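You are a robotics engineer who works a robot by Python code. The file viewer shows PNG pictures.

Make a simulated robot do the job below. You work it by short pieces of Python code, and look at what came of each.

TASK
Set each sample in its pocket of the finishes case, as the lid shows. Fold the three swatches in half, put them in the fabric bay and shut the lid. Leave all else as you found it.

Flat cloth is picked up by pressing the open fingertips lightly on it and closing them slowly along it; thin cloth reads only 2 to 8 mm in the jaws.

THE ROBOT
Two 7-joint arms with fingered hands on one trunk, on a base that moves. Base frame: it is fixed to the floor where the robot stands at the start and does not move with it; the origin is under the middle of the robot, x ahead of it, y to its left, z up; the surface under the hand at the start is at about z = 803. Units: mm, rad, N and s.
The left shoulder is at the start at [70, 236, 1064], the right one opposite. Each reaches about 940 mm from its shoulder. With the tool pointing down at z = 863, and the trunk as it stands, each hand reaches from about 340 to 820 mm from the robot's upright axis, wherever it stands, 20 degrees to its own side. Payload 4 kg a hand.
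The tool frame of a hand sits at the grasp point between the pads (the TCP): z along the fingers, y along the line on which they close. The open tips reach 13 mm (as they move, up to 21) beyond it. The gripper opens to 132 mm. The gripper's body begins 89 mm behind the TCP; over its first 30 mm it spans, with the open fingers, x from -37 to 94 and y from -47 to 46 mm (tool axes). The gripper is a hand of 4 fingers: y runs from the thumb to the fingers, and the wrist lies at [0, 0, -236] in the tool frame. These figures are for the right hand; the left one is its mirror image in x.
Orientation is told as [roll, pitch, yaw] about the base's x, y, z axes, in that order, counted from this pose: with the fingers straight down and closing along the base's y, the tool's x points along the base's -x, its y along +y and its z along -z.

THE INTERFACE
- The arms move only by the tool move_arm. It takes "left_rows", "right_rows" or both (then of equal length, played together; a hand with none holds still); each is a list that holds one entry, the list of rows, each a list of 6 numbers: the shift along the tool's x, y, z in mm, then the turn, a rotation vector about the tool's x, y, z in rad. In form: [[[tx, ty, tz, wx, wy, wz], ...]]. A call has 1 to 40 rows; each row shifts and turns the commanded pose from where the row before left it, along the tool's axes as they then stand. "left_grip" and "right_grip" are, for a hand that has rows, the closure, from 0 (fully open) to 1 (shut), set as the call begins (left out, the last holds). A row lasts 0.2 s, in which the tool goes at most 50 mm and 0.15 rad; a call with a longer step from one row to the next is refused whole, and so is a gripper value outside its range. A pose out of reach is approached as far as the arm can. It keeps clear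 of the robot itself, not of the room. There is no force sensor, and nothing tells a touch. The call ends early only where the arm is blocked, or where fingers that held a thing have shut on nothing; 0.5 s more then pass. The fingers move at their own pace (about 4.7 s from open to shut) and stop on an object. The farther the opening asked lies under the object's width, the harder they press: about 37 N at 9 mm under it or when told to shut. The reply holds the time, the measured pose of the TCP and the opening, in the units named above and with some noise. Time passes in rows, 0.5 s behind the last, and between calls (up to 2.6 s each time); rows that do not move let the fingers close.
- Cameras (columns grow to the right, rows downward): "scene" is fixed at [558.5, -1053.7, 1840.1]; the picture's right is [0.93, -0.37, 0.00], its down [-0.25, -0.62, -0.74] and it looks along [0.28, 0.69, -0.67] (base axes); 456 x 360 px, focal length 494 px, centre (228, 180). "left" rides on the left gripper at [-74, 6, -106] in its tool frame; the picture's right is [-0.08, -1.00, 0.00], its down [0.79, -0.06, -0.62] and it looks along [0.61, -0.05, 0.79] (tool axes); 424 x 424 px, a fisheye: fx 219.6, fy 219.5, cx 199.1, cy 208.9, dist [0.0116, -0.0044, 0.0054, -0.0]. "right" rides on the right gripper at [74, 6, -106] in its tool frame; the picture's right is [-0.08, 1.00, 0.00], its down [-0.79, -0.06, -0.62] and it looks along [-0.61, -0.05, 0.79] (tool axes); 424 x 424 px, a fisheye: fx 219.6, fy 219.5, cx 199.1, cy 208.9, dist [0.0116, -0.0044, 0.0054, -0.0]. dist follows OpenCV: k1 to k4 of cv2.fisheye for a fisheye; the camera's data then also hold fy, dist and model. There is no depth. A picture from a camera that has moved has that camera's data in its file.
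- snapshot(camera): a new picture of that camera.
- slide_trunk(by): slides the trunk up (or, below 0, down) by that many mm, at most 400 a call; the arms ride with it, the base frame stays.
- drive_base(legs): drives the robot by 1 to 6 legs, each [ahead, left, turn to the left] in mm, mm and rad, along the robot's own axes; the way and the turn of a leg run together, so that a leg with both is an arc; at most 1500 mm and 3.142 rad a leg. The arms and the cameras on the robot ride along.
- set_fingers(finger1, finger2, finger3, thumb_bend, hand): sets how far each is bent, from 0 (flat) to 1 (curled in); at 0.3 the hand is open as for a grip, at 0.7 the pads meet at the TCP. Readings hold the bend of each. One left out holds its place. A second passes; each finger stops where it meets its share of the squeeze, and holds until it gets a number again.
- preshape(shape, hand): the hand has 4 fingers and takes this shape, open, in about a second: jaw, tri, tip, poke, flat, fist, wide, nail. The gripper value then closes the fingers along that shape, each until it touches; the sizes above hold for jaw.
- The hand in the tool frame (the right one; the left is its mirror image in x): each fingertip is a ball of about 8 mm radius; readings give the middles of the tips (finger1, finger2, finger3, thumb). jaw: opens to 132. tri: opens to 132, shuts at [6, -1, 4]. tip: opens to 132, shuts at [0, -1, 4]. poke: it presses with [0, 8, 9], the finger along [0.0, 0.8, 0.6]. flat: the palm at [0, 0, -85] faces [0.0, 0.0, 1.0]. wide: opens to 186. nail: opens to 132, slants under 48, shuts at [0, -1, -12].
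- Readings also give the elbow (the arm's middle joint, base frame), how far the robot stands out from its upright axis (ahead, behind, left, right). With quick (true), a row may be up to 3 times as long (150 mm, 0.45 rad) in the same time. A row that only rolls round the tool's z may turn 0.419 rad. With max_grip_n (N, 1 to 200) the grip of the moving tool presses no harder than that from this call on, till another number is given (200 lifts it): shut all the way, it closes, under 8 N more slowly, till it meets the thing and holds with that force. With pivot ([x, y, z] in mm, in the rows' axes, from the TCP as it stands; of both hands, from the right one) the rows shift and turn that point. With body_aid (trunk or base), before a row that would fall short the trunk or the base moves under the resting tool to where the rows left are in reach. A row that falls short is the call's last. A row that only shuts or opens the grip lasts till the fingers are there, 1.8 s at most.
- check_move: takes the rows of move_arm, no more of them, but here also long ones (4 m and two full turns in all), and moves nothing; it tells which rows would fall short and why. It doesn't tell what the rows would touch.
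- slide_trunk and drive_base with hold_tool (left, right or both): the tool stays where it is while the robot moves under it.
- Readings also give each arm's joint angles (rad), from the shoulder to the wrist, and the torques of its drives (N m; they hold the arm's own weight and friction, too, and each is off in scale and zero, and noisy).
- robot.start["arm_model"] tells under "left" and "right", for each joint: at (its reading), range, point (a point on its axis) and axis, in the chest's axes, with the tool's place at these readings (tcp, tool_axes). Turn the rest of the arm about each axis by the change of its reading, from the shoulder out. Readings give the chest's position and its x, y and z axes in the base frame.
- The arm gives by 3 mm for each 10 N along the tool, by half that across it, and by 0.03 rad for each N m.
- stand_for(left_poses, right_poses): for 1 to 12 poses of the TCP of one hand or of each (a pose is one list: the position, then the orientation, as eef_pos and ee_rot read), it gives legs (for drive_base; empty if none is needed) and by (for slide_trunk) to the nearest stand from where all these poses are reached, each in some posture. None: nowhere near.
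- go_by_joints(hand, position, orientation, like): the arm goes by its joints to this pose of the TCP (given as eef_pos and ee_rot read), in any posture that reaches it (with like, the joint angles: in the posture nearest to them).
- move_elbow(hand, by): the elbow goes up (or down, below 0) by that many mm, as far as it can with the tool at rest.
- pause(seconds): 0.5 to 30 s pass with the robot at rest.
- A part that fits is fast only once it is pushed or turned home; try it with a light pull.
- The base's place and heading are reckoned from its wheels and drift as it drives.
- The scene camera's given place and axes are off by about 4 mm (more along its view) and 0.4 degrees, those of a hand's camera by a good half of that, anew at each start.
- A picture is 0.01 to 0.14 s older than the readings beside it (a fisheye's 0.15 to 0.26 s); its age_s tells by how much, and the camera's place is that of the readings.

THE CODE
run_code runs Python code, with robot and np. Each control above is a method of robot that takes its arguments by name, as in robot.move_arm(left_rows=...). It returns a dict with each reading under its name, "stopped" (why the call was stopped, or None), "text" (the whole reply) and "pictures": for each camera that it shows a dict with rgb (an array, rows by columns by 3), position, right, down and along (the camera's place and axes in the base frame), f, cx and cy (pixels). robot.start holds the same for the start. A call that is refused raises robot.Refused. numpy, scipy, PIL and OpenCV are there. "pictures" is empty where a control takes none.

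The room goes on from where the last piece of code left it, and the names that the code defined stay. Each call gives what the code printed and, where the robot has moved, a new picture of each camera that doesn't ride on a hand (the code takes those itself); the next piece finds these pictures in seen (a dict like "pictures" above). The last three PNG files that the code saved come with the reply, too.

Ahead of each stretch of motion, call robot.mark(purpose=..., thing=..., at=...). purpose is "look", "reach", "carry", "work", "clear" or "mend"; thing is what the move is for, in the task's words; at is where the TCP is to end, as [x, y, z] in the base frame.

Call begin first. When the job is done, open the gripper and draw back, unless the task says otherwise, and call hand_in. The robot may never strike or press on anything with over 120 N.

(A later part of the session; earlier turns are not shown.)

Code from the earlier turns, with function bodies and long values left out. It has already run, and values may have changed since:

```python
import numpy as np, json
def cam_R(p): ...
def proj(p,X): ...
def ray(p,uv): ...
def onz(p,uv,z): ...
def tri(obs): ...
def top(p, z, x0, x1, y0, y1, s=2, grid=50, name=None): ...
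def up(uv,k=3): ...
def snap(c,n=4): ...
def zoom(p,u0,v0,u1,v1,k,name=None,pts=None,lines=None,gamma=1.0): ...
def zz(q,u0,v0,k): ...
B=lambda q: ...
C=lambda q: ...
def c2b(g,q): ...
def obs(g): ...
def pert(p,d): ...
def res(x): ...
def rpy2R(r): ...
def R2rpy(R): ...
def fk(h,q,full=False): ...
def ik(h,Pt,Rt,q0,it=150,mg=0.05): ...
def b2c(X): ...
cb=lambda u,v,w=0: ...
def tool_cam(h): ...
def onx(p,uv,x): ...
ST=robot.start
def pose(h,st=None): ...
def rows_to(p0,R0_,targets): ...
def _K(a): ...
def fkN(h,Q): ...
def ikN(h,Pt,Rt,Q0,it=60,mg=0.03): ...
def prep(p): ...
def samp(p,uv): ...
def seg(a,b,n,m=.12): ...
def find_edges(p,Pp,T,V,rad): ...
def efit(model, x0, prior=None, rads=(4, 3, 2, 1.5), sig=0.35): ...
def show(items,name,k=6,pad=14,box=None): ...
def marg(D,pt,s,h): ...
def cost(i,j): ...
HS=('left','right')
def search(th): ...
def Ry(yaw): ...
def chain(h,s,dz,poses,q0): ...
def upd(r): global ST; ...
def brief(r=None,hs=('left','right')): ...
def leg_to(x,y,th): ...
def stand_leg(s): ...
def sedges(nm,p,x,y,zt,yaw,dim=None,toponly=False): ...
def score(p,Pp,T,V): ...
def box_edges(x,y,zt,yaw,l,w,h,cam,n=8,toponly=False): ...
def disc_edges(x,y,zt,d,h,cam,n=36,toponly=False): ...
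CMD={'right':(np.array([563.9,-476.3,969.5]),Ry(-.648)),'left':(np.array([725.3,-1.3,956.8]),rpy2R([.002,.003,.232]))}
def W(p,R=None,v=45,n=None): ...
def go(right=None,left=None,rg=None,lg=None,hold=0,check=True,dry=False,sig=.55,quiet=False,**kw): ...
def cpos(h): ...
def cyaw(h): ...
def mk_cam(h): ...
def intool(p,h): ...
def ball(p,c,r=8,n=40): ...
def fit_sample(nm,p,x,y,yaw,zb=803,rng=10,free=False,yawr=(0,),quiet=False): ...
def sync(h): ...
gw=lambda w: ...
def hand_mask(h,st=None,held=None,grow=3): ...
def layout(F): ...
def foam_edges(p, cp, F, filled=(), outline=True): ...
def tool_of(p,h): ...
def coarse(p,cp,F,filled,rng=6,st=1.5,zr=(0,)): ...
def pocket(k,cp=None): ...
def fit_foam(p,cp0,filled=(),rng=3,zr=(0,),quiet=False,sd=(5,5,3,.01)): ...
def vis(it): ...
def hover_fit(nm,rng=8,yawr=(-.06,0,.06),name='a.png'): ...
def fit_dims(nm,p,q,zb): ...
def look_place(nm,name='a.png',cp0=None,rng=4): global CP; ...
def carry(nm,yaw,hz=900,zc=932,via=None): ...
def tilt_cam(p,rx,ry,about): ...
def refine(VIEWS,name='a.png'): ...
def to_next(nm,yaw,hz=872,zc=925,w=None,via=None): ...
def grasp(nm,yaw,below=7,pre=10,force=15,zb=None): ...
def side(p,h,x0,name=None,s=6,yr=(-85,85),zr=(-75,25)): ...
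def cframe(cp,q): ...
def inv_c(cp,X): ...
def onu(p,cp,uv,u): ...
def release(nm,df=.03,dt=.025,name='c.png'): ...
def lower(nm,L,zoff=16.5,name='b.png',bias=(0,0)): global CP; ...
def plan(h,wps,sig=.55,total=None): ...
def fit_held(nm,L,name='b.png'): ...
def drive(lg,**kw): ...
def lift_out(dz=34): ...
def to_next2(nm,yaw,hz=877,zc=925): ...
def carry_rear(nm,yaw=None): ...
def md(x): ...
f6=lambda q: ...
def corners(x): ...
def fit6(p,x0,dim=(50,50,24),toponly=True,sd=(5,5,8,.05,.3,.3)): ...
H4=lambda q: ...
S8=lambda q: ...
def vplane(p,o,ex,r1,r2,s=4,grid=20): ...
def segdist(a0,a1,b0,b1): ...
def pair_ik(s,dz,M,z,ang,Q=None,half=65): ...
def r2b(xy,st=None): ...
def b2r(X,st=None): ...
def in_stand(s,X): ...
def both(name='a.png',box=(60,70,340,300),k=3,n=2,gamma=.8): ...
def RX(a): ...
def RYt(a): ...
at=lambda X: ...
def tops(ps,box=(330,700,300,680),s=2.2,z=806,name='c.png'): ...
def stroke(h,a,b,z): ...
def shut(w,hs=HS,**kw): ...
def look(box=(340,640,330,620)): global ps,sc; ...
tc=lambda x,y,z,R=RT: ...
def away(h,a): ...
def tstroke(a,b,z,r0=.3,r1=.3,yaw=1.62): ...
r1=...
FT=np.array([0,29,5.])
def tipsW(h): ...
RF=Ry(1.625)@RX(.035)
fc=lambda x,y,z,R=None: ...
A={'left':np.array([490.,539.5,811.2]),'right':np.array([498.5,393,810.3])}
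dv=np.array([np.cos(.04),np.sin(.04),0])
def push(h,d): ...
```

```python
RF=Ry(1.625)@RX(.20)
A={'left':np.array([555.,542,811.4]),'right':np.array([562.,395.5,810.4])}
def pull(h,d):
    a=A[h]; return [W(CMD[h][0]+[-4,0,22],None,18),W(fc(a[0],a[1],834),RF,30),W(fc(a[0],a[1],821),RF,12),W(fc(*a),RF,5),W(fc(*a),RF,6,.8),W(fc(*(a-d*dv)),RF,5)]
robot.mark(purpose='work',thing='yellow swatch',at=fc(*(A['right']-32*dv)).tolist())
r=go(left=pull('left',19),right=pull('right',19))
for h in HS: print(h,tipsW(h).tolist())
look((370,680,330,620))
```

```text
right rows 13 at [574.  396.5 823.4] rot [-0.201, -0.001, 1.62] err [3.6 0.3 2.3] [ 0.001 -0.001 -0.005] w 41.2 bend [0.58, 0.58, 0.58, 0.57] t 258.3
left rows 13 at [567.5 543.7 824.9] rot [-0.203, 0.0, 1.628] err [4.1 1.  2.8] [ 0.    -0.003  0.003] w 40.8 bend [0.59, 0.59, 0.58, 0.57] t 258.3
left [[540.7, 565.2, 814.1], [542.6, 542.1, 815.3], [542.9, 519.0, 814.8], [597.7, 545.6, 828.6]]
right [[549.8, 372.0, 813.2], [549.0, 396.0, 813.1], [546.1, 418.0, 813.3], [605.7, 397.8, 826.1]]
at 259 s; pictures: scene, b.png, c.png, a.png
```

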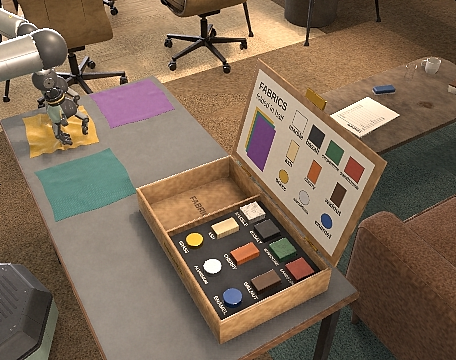

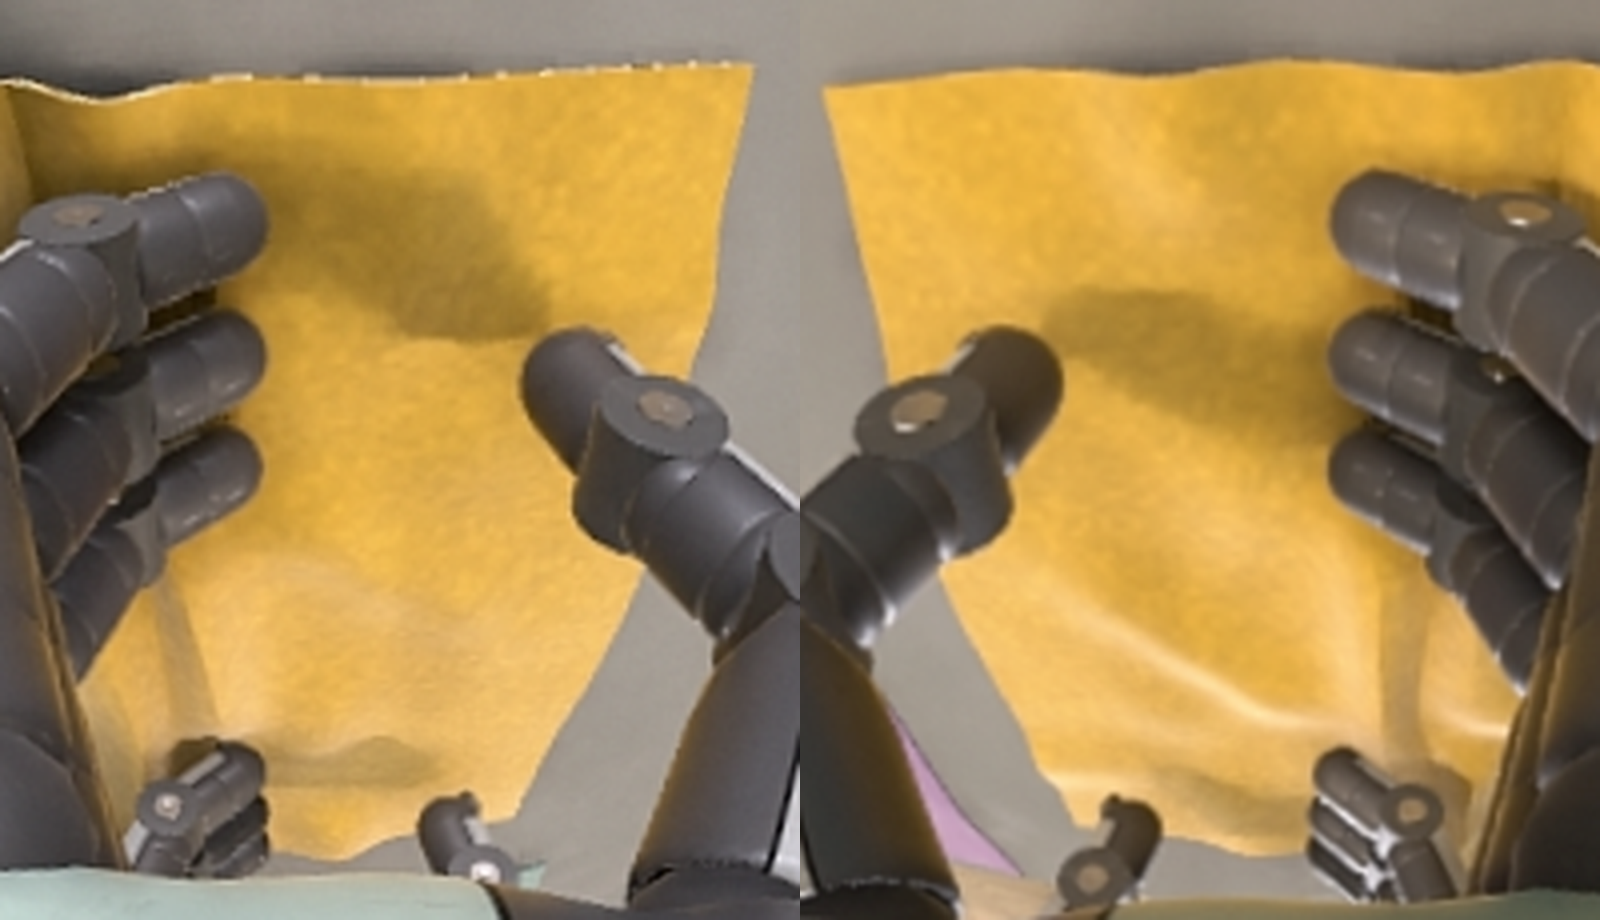

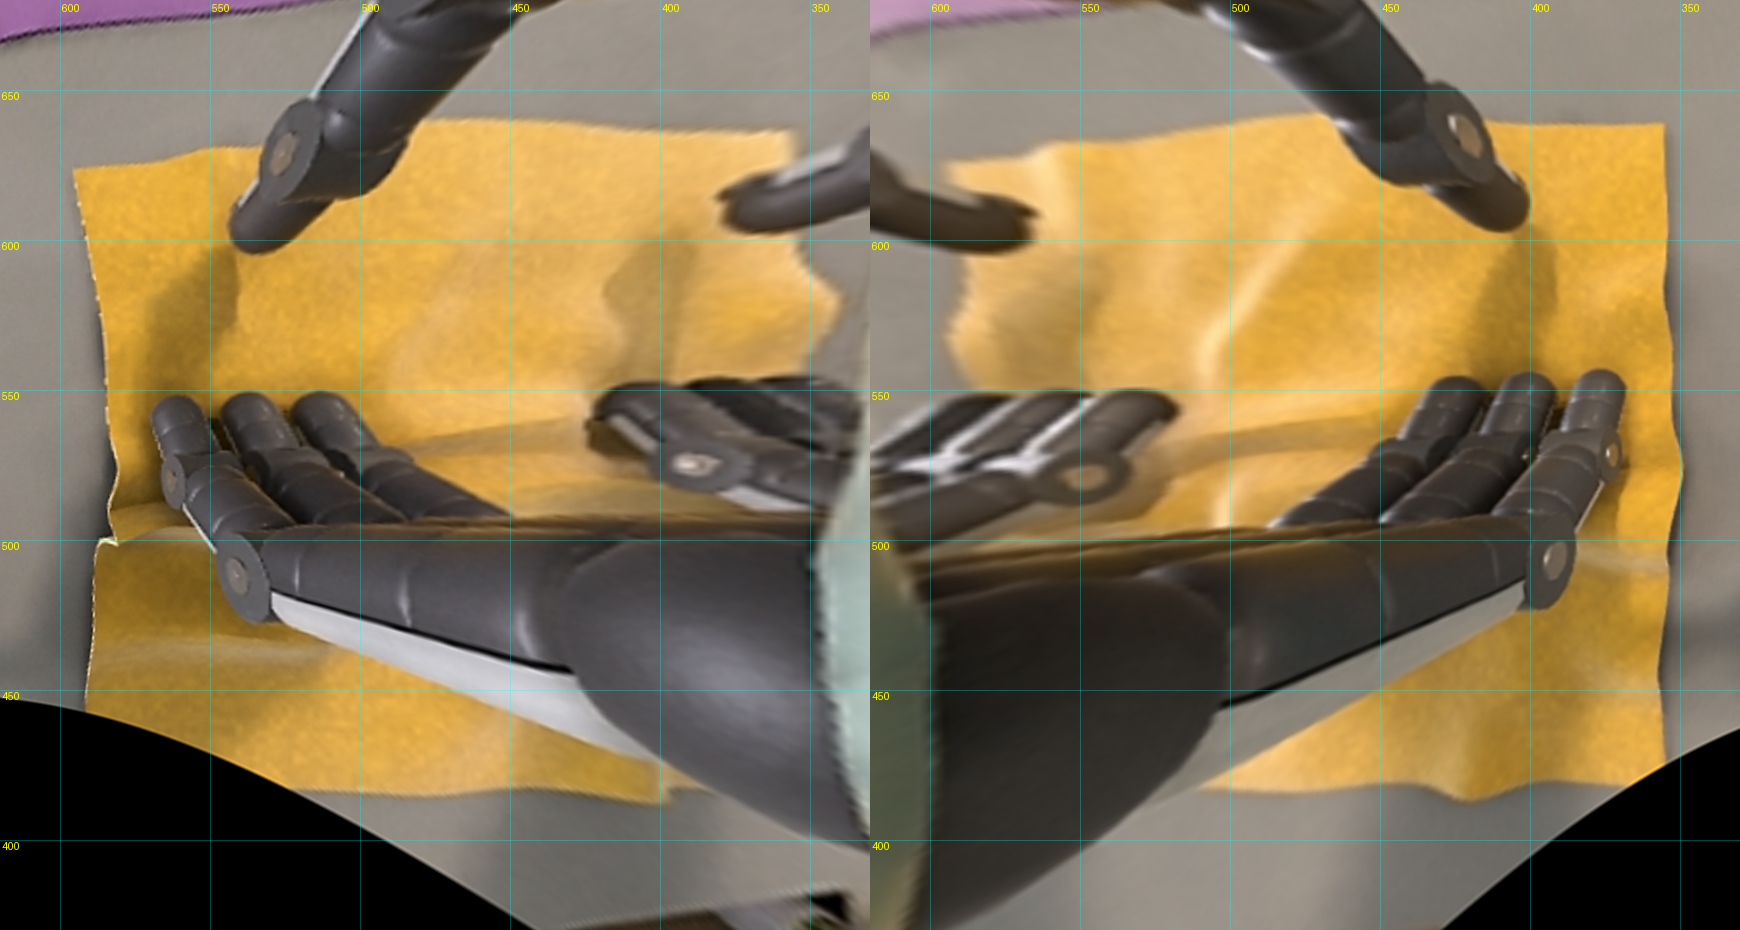

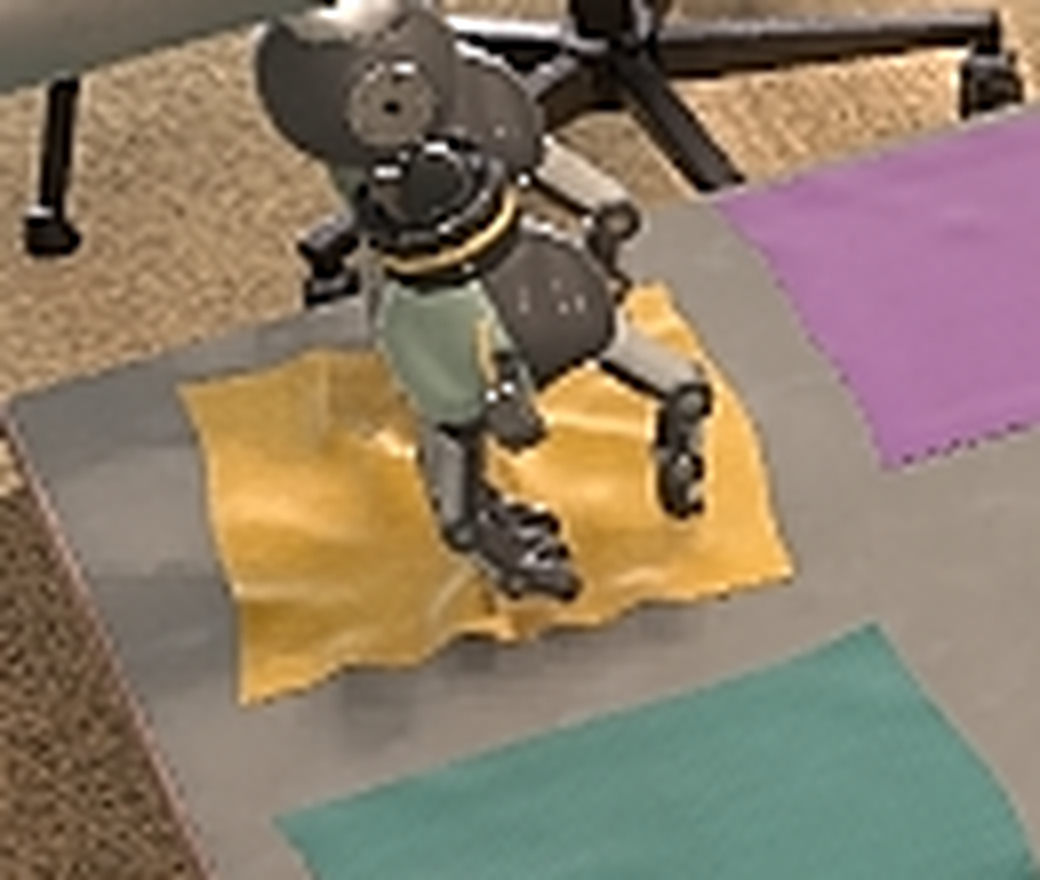

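```python
RP={'left':Ry(1.625)@RX(-.018),'right':Ry(1.625)@RX(-.012)}
robot.mark(purpose='reach',thing='yellow swatch',at=[527,393,816])
r=go(left=[W(CMD['left'][0]+[3,0,26],None,20),W([519,540,850],RP['left'],25)],right=[W(CMD['right'][0]+[3,0,26],None,20),W([527,393,850],RP['right'],25)],lg=gw(46),rg=gw(46),hold=1)
for h in HS: print(h,tipsW(h).tolist())
look((370,680,330,620))
```

```text
right rows 6 at [526.4 392.8 849.3] rot [0.012, 0.001, 1.623] err [-0.6 -0.2 -0.7] [-0.001 -0.    -0.002] w 45.6 bend [0.56, 0.56, 0.56, 0.56] t 260.2
left rows 6 at [518.3 541.2 848.9] rot [0.019, -0.002, 1.625] err [-0.7  1.2 -1.1] [0.002 0.001 0.   ] w 46.8 bend [0.56, 0.56, 0.56, 0.56] t 260.2
left [[486.0, 562.0, 845.2], [486.7, 538.9, 844.4], [488.1, 516.7, 844.6], [551.7, 543.7, 845.1]]
right [[496.6, 368.4, 844.4], [494.7, 391.1, 844.3], [494.0, 413.8, 844.6], [559.5, 395.1, 845.0]]
at 260 s; pictures: scene, b.png, c.png, a.png
```

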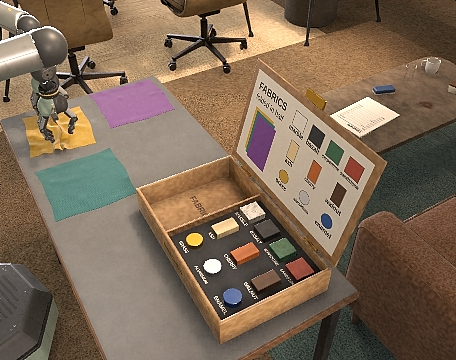

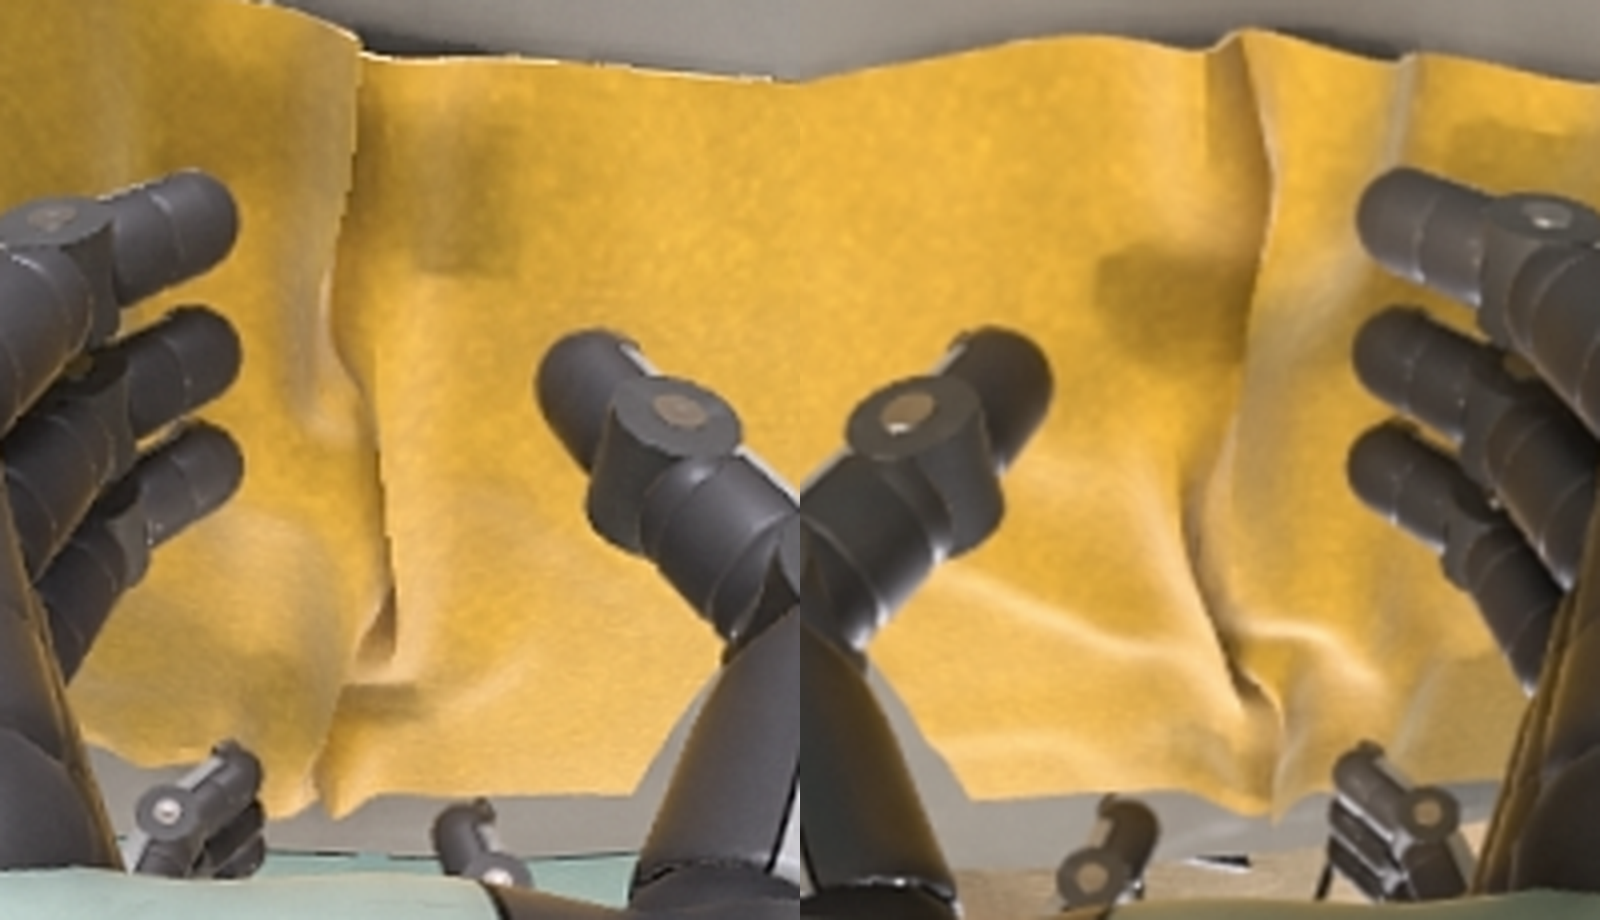

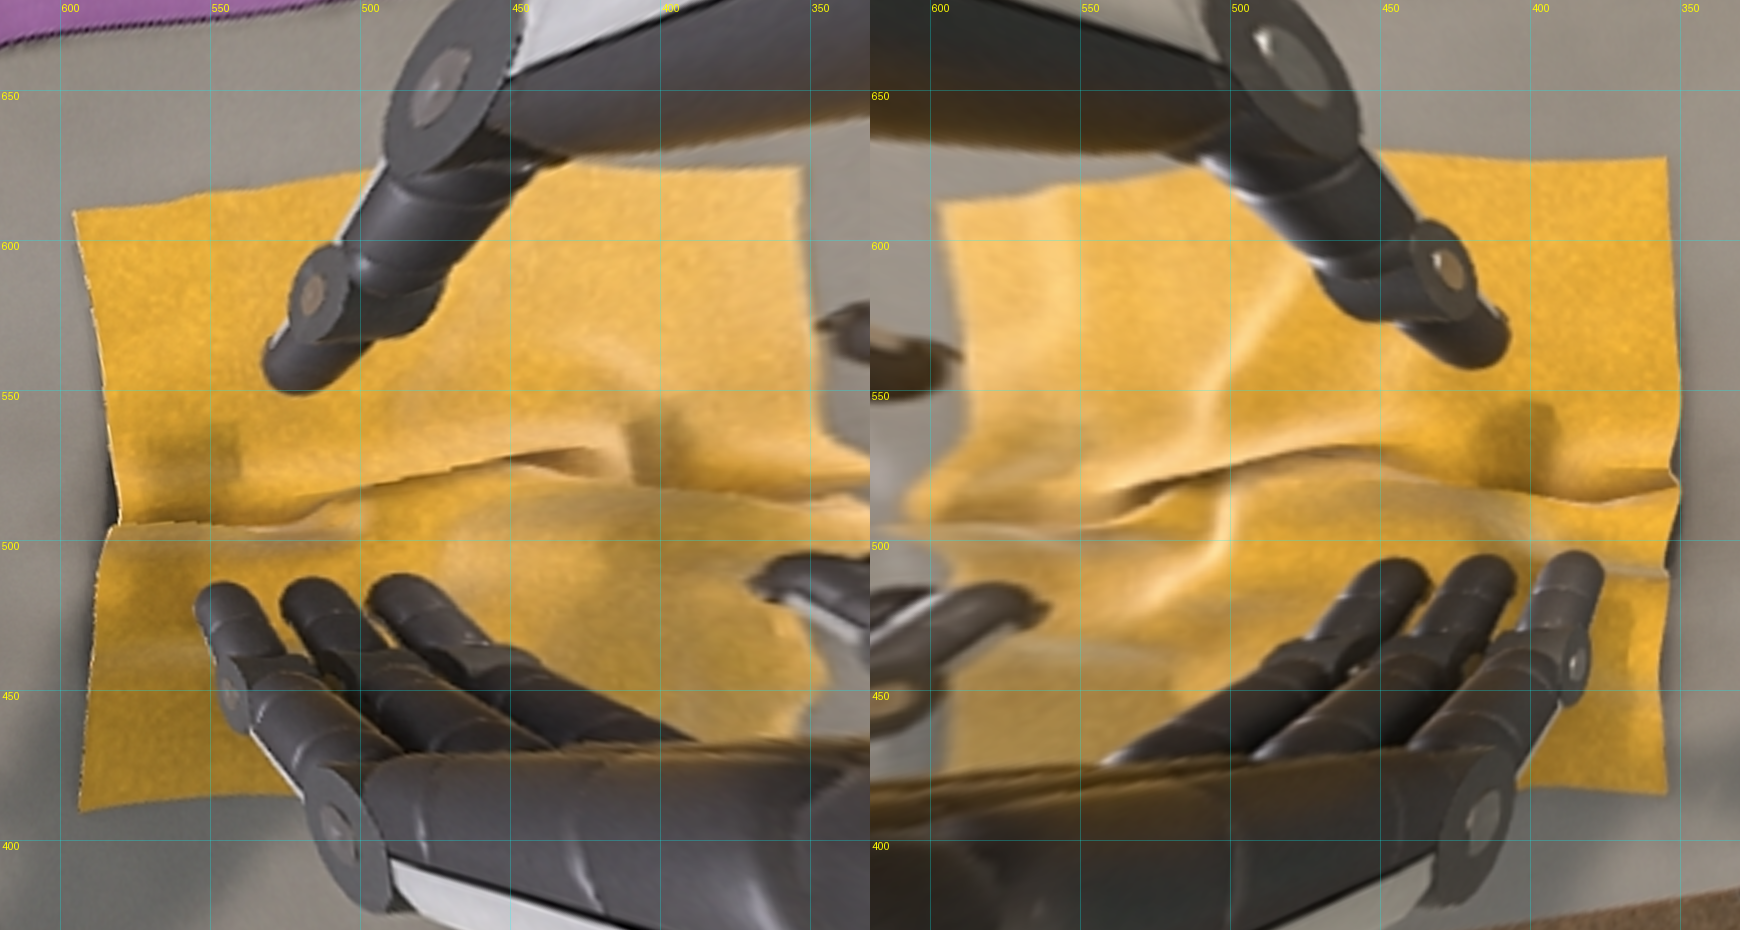

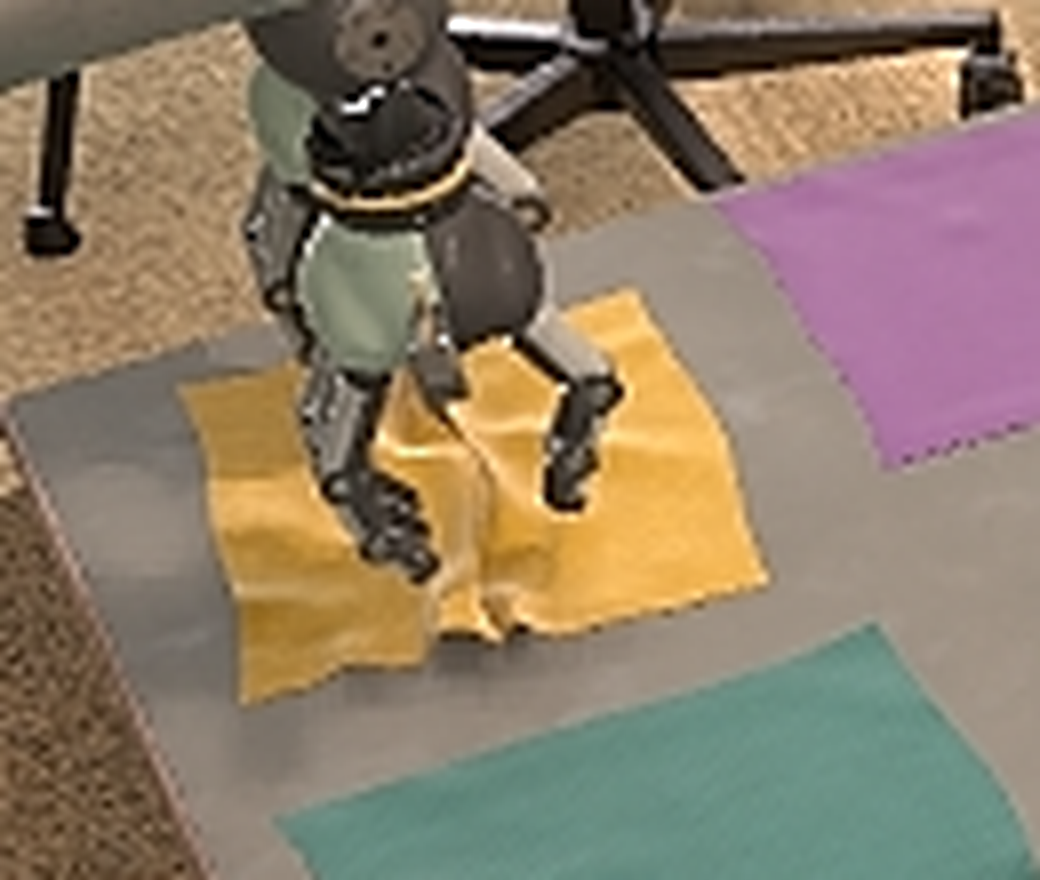

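```python
r=go(right=[W([519,393,830],None,10),W([519,393,815.9],None,5)],left=[W([513,540,831],None,10),W([513,540,817.5],None,5)],lg=gw(38),rg=gw(38))
for h in HS: print(h,tipsW(h).tolist())
shut(14)
```

```text
right rows 7 at [517.9 392.6 818.3] rot [0.012, 0.001, 1.625] err [-1.1 -0.4  2.4] [-0.001 -0.     0.   ] w 38.4 bend [0.59, 0.59, 0.59, 0.58] t 262.0
left rows 7 at [513.  541.  819.8] rot [0.014, -0.004, 1.626] err [0.  1.  2.3] [ 0.004 -0.004  0.001] w 37.6 bend [0.59, 0.59, 0.58, 0.59] t 262.0
left [[484.8, 561.8, 815.7], [486.2, 539.3, 815.7], [487.2, 516.4, 814.7], [539.1, 543.4, 816.2]]
right [[493.9, 368.5, 813.3], [492.0, 390.7, 814.9], [490.9, 413.9, 813.1], [545.7, 393.8, 814.7]]
left [513.8, 541.6, 818.2] 0.017 10.0 [0.72, 0.68, 0.71, 0.71] [[-22.7, 5.3, 1.1], [-0.3, 13.4, 3.8], [22.9, 6.9, 2.3], [0.3, -4.8, -1.4]] 263.5
right [519.1, 393.3, 816.9] 0.014 10.6 [0.72, 0.68, 0.72, 0.72] [[22.9, 4.3, 1.7], [0.1, 12.5, 4.3], [-23.6, 6.0, 3.0], [0.5, -4.1, -2.1]] 263.5
at 264 s; pictures: scene
```

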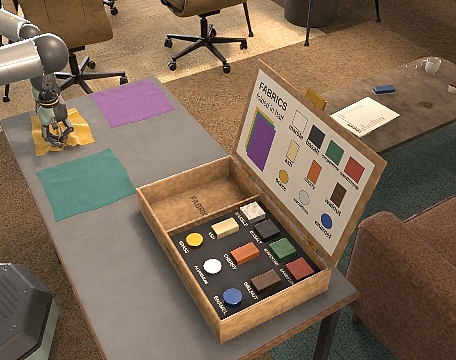

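```python
look((370,680,330,620))
```

```text
at 264 s; pictures: b.png, c.png, a.png
```

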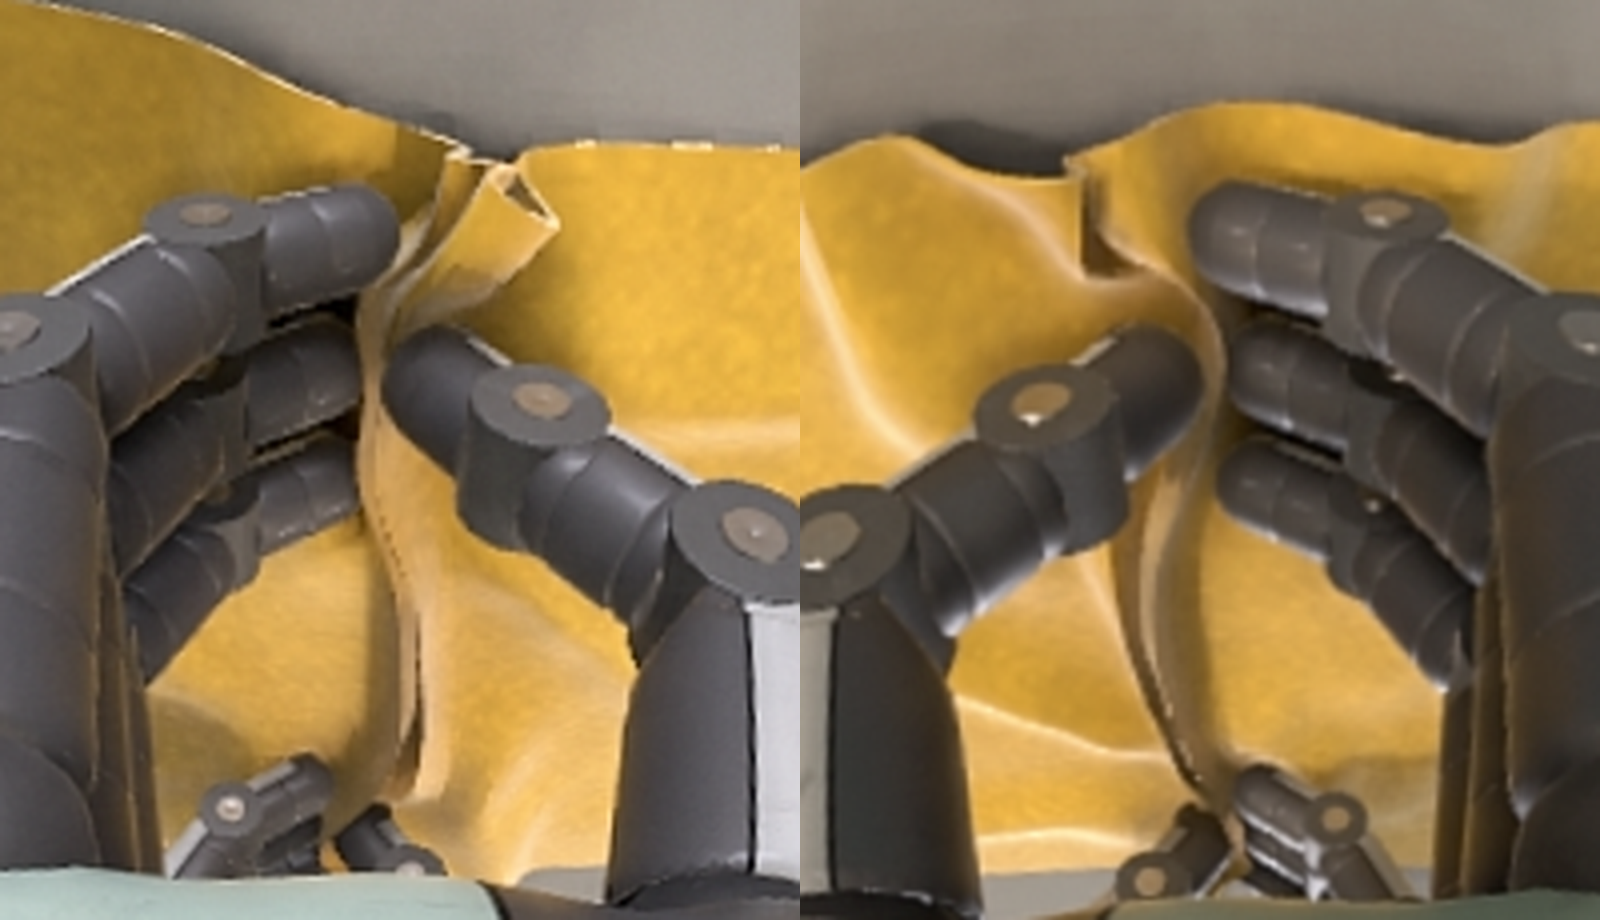

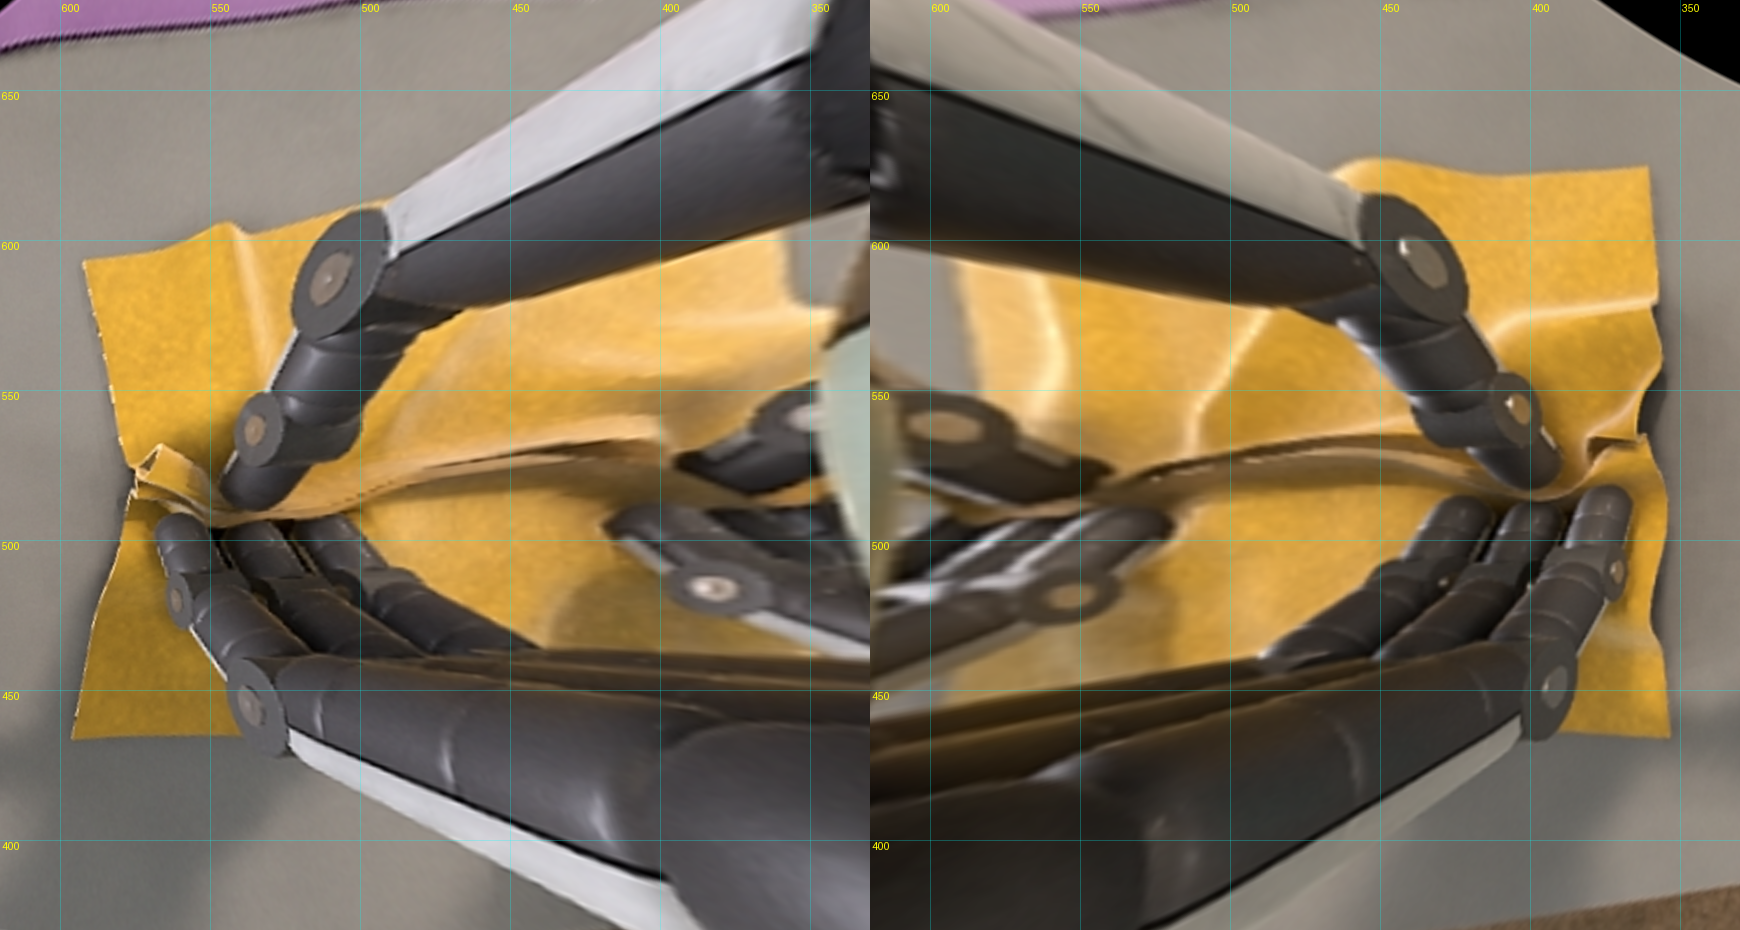

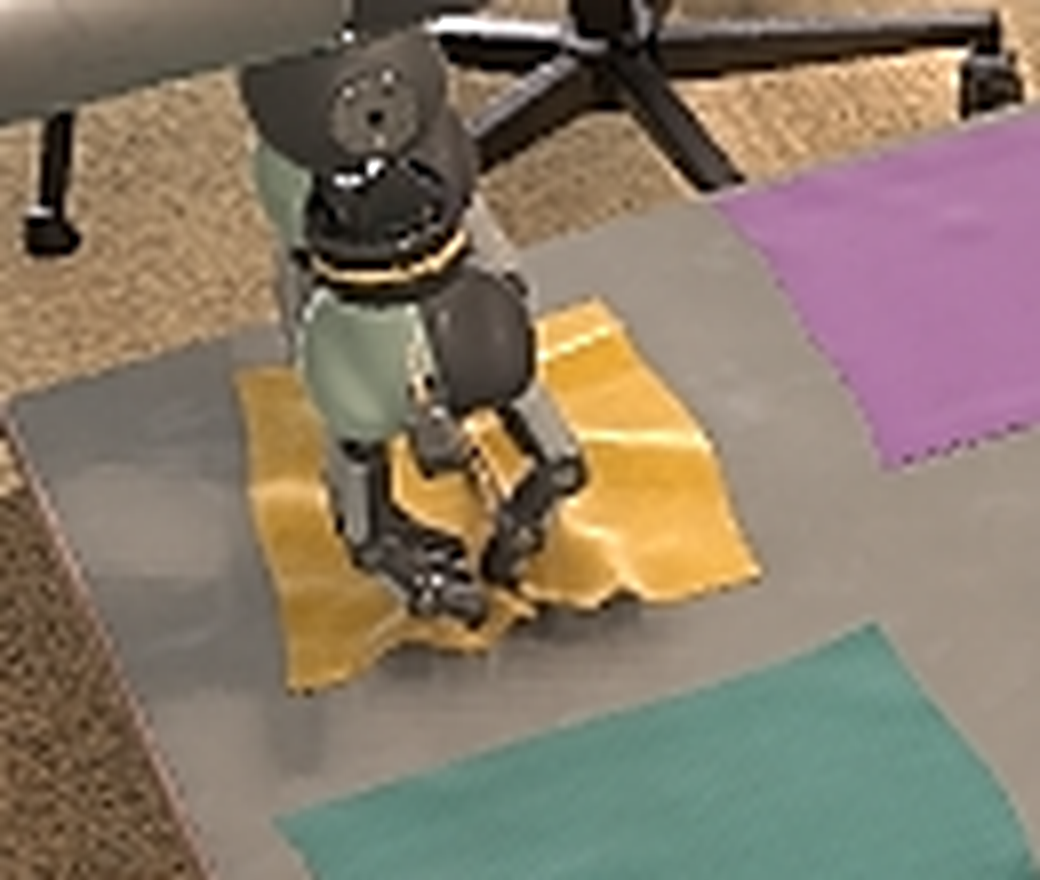

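```python
robot.mark(purpose='work',thing='yellow swatch',at=[519,393,960])
r=go(right=[W([519,393,821],None,3),W([519,393,824],None,1.5),W([519,392,850],None,8)],left=[W([513,540,822],None,3),W([513,540,825],None,1.5),W([513,541,851],None,8)],lg=1.,rg=1.,max_grip_n=14)
for h in HS: print(h,ST[h+'_fingertips'])
look((370,680,330,620))
```

```text
right rows 9 at [518.8 391.9 848.9] rot [0.012, 0.002, 1.625] err [-0.2 -0.1 -1.1] [-0.002 -0.    -0.   ] w 1.0 bend [0.73, 0.68, 0.73, 0.71] t 266.2
left rows 9 at [513.1 542.2 849.1] rot [0.019, -0.002, 1.626] err [ 0.1  1.2 -1.9] [0.002 0.001 0.001] w 2.8 bend [0.73, 0.68, 0.72, 0.7] t 266.2
left [[-22.9, 3.3, 2.4], [-0.8, 11.4, 5.5], [22.9, 4.1, 3.6], [0.7, -7.4, 1.2]]
right [[23.0, 0.8, 2.3], [-0.1, 10.9, 6.2], [-23.0, 2.3, 3.2], [-0.3, -5.7, 1.2]]
at 266 s; pictures: scene, b.png, c.png, a.png
```

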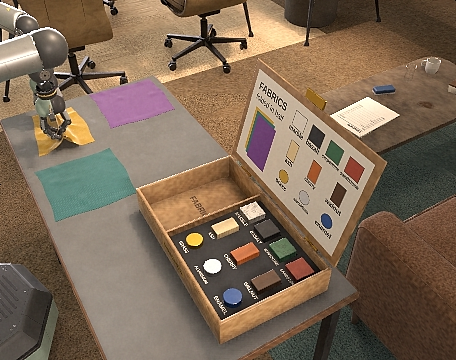

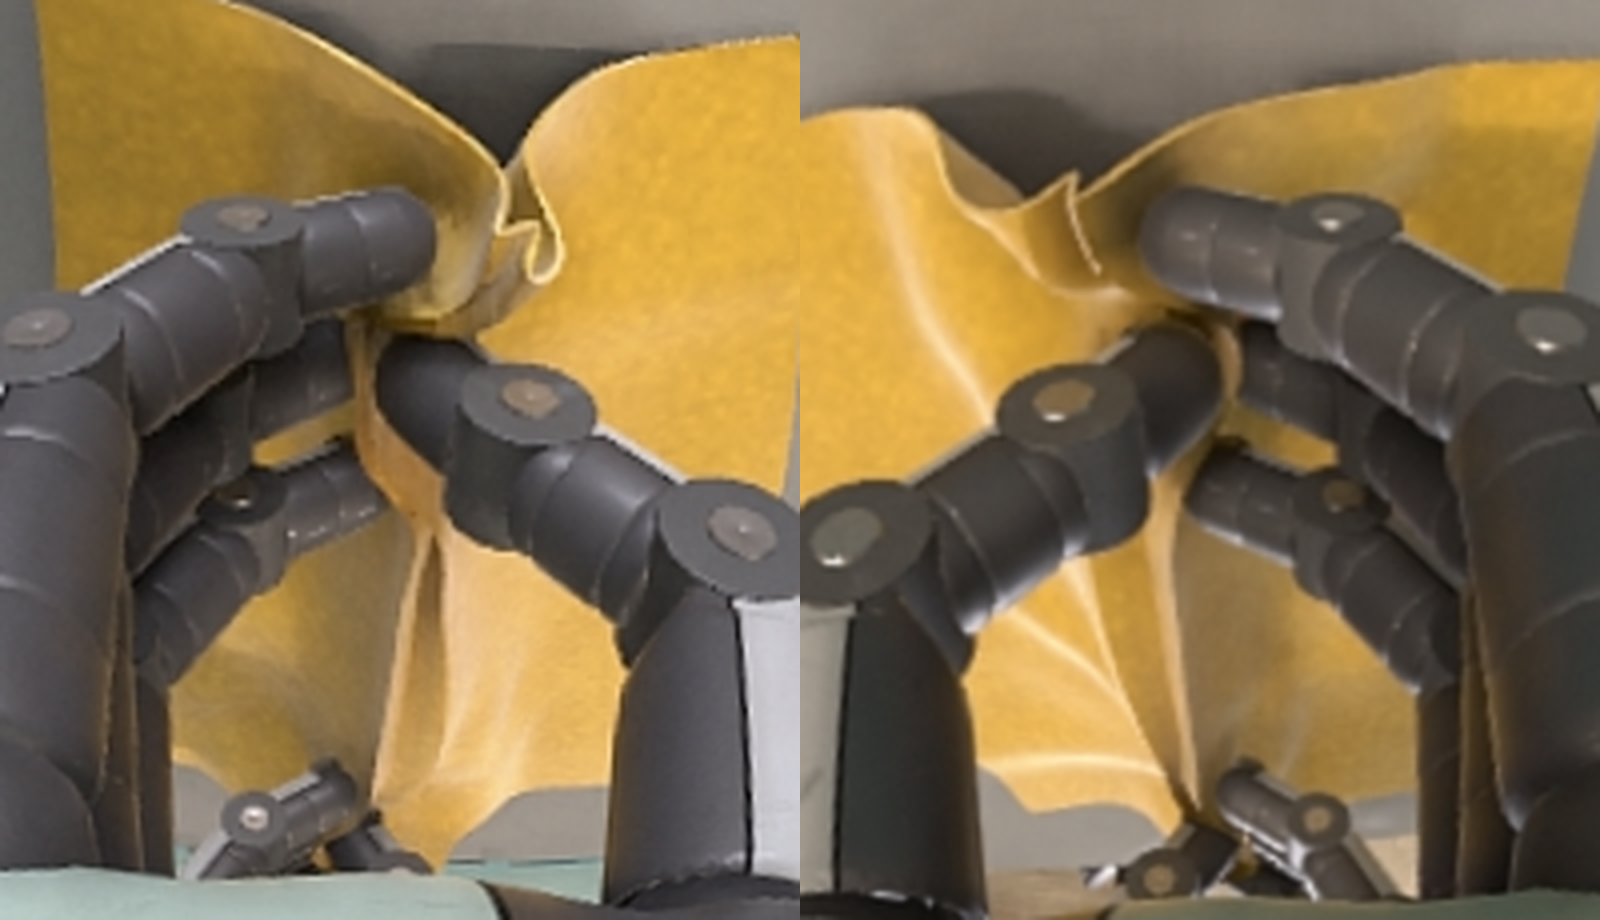

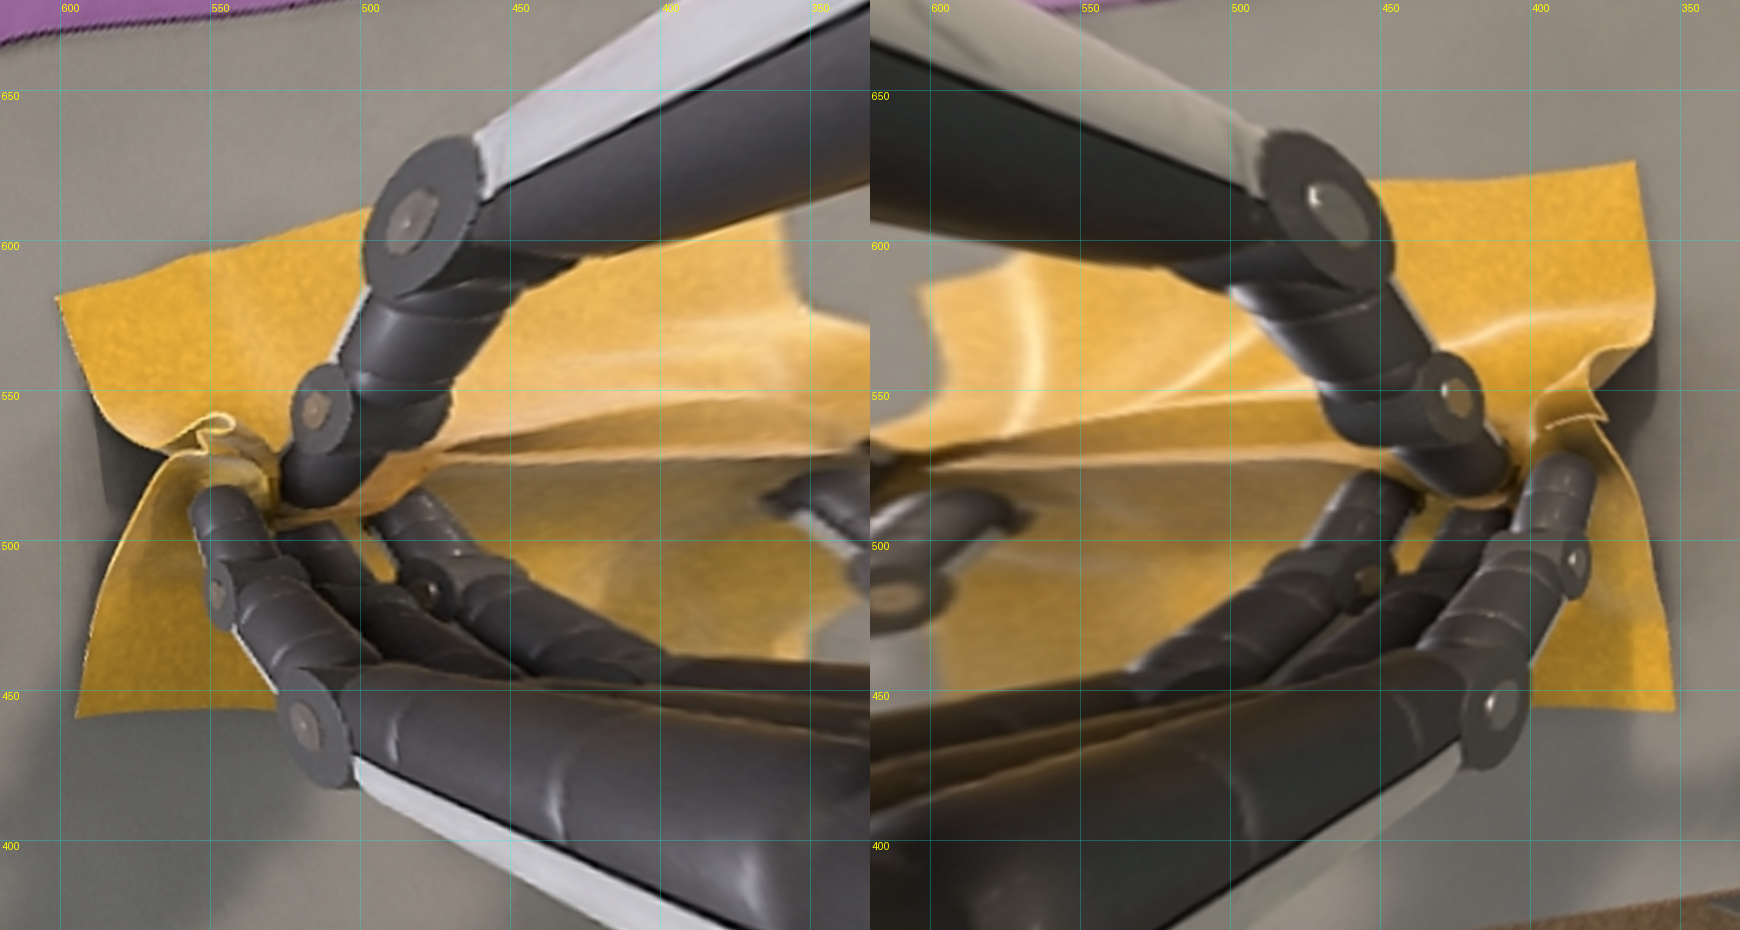

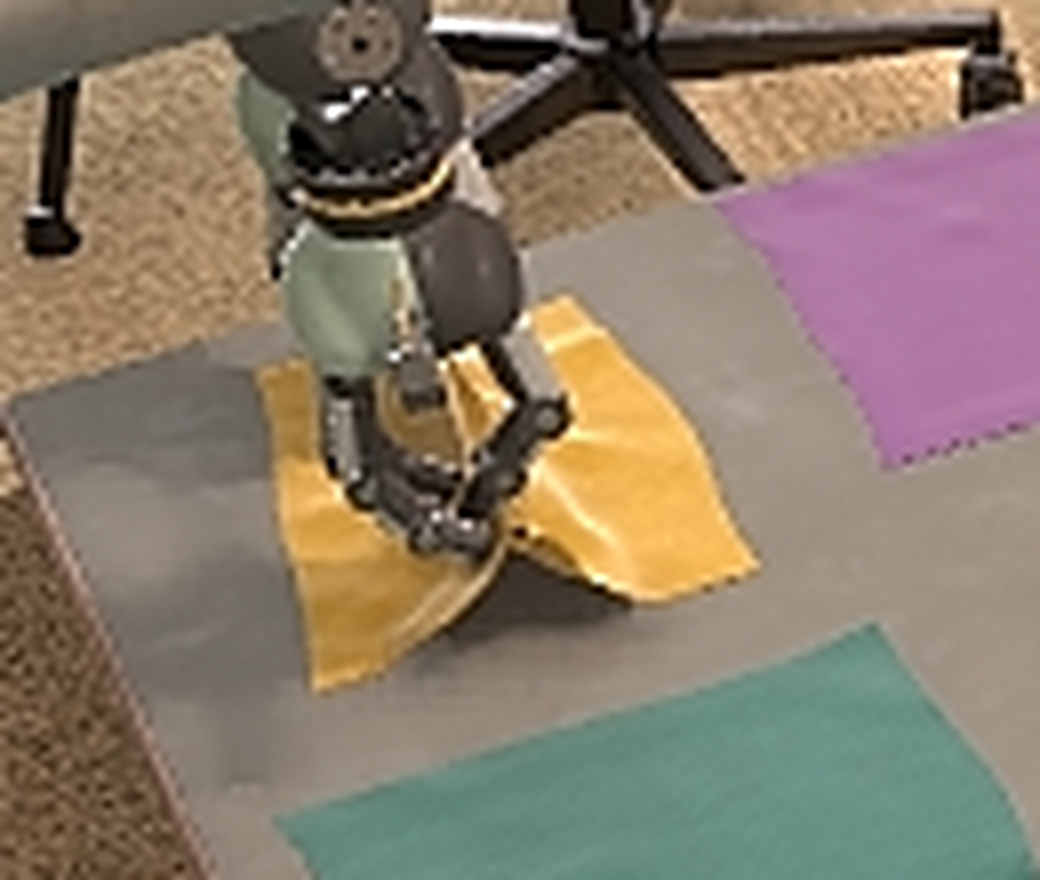

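```python
robot.mark(purpose='mend',thing='yellow swatch',at=[530,392,817])
r=go(right=[W([519,392,846],None,3),W([528,392,850],None,3,4)],rg=gw(52),hold=2)
for h in HS: print(h,tipsW(h).tolist(),ST[h+'_width'])
look((370,680,330,620))
```

```text
right rows 9 at [528.2 391.7 848.9] rot [0.012, 0.002, 1.623] err [ 0.2 -0.3 -1.1] [-0.002 -0.    -0.002] w 52.0 bend [0.54, 0.54, 0.54, 0.54] t 268.1
left [[509.8, 565.5, 845.3], [501.9, 541.7, 842.9], [510.2, 519.3, 845.3], [519.4, 542.7, 847.7]] 2.4
right [[495.6, 366.6, 844.5], [493.8, 389.6, 844.2], [493.3, 412.8, 843.2], [564.0, 393.0, 843.6]] 52.0
at 268 s; pictures: scene, b.png, c.png, a.png
```

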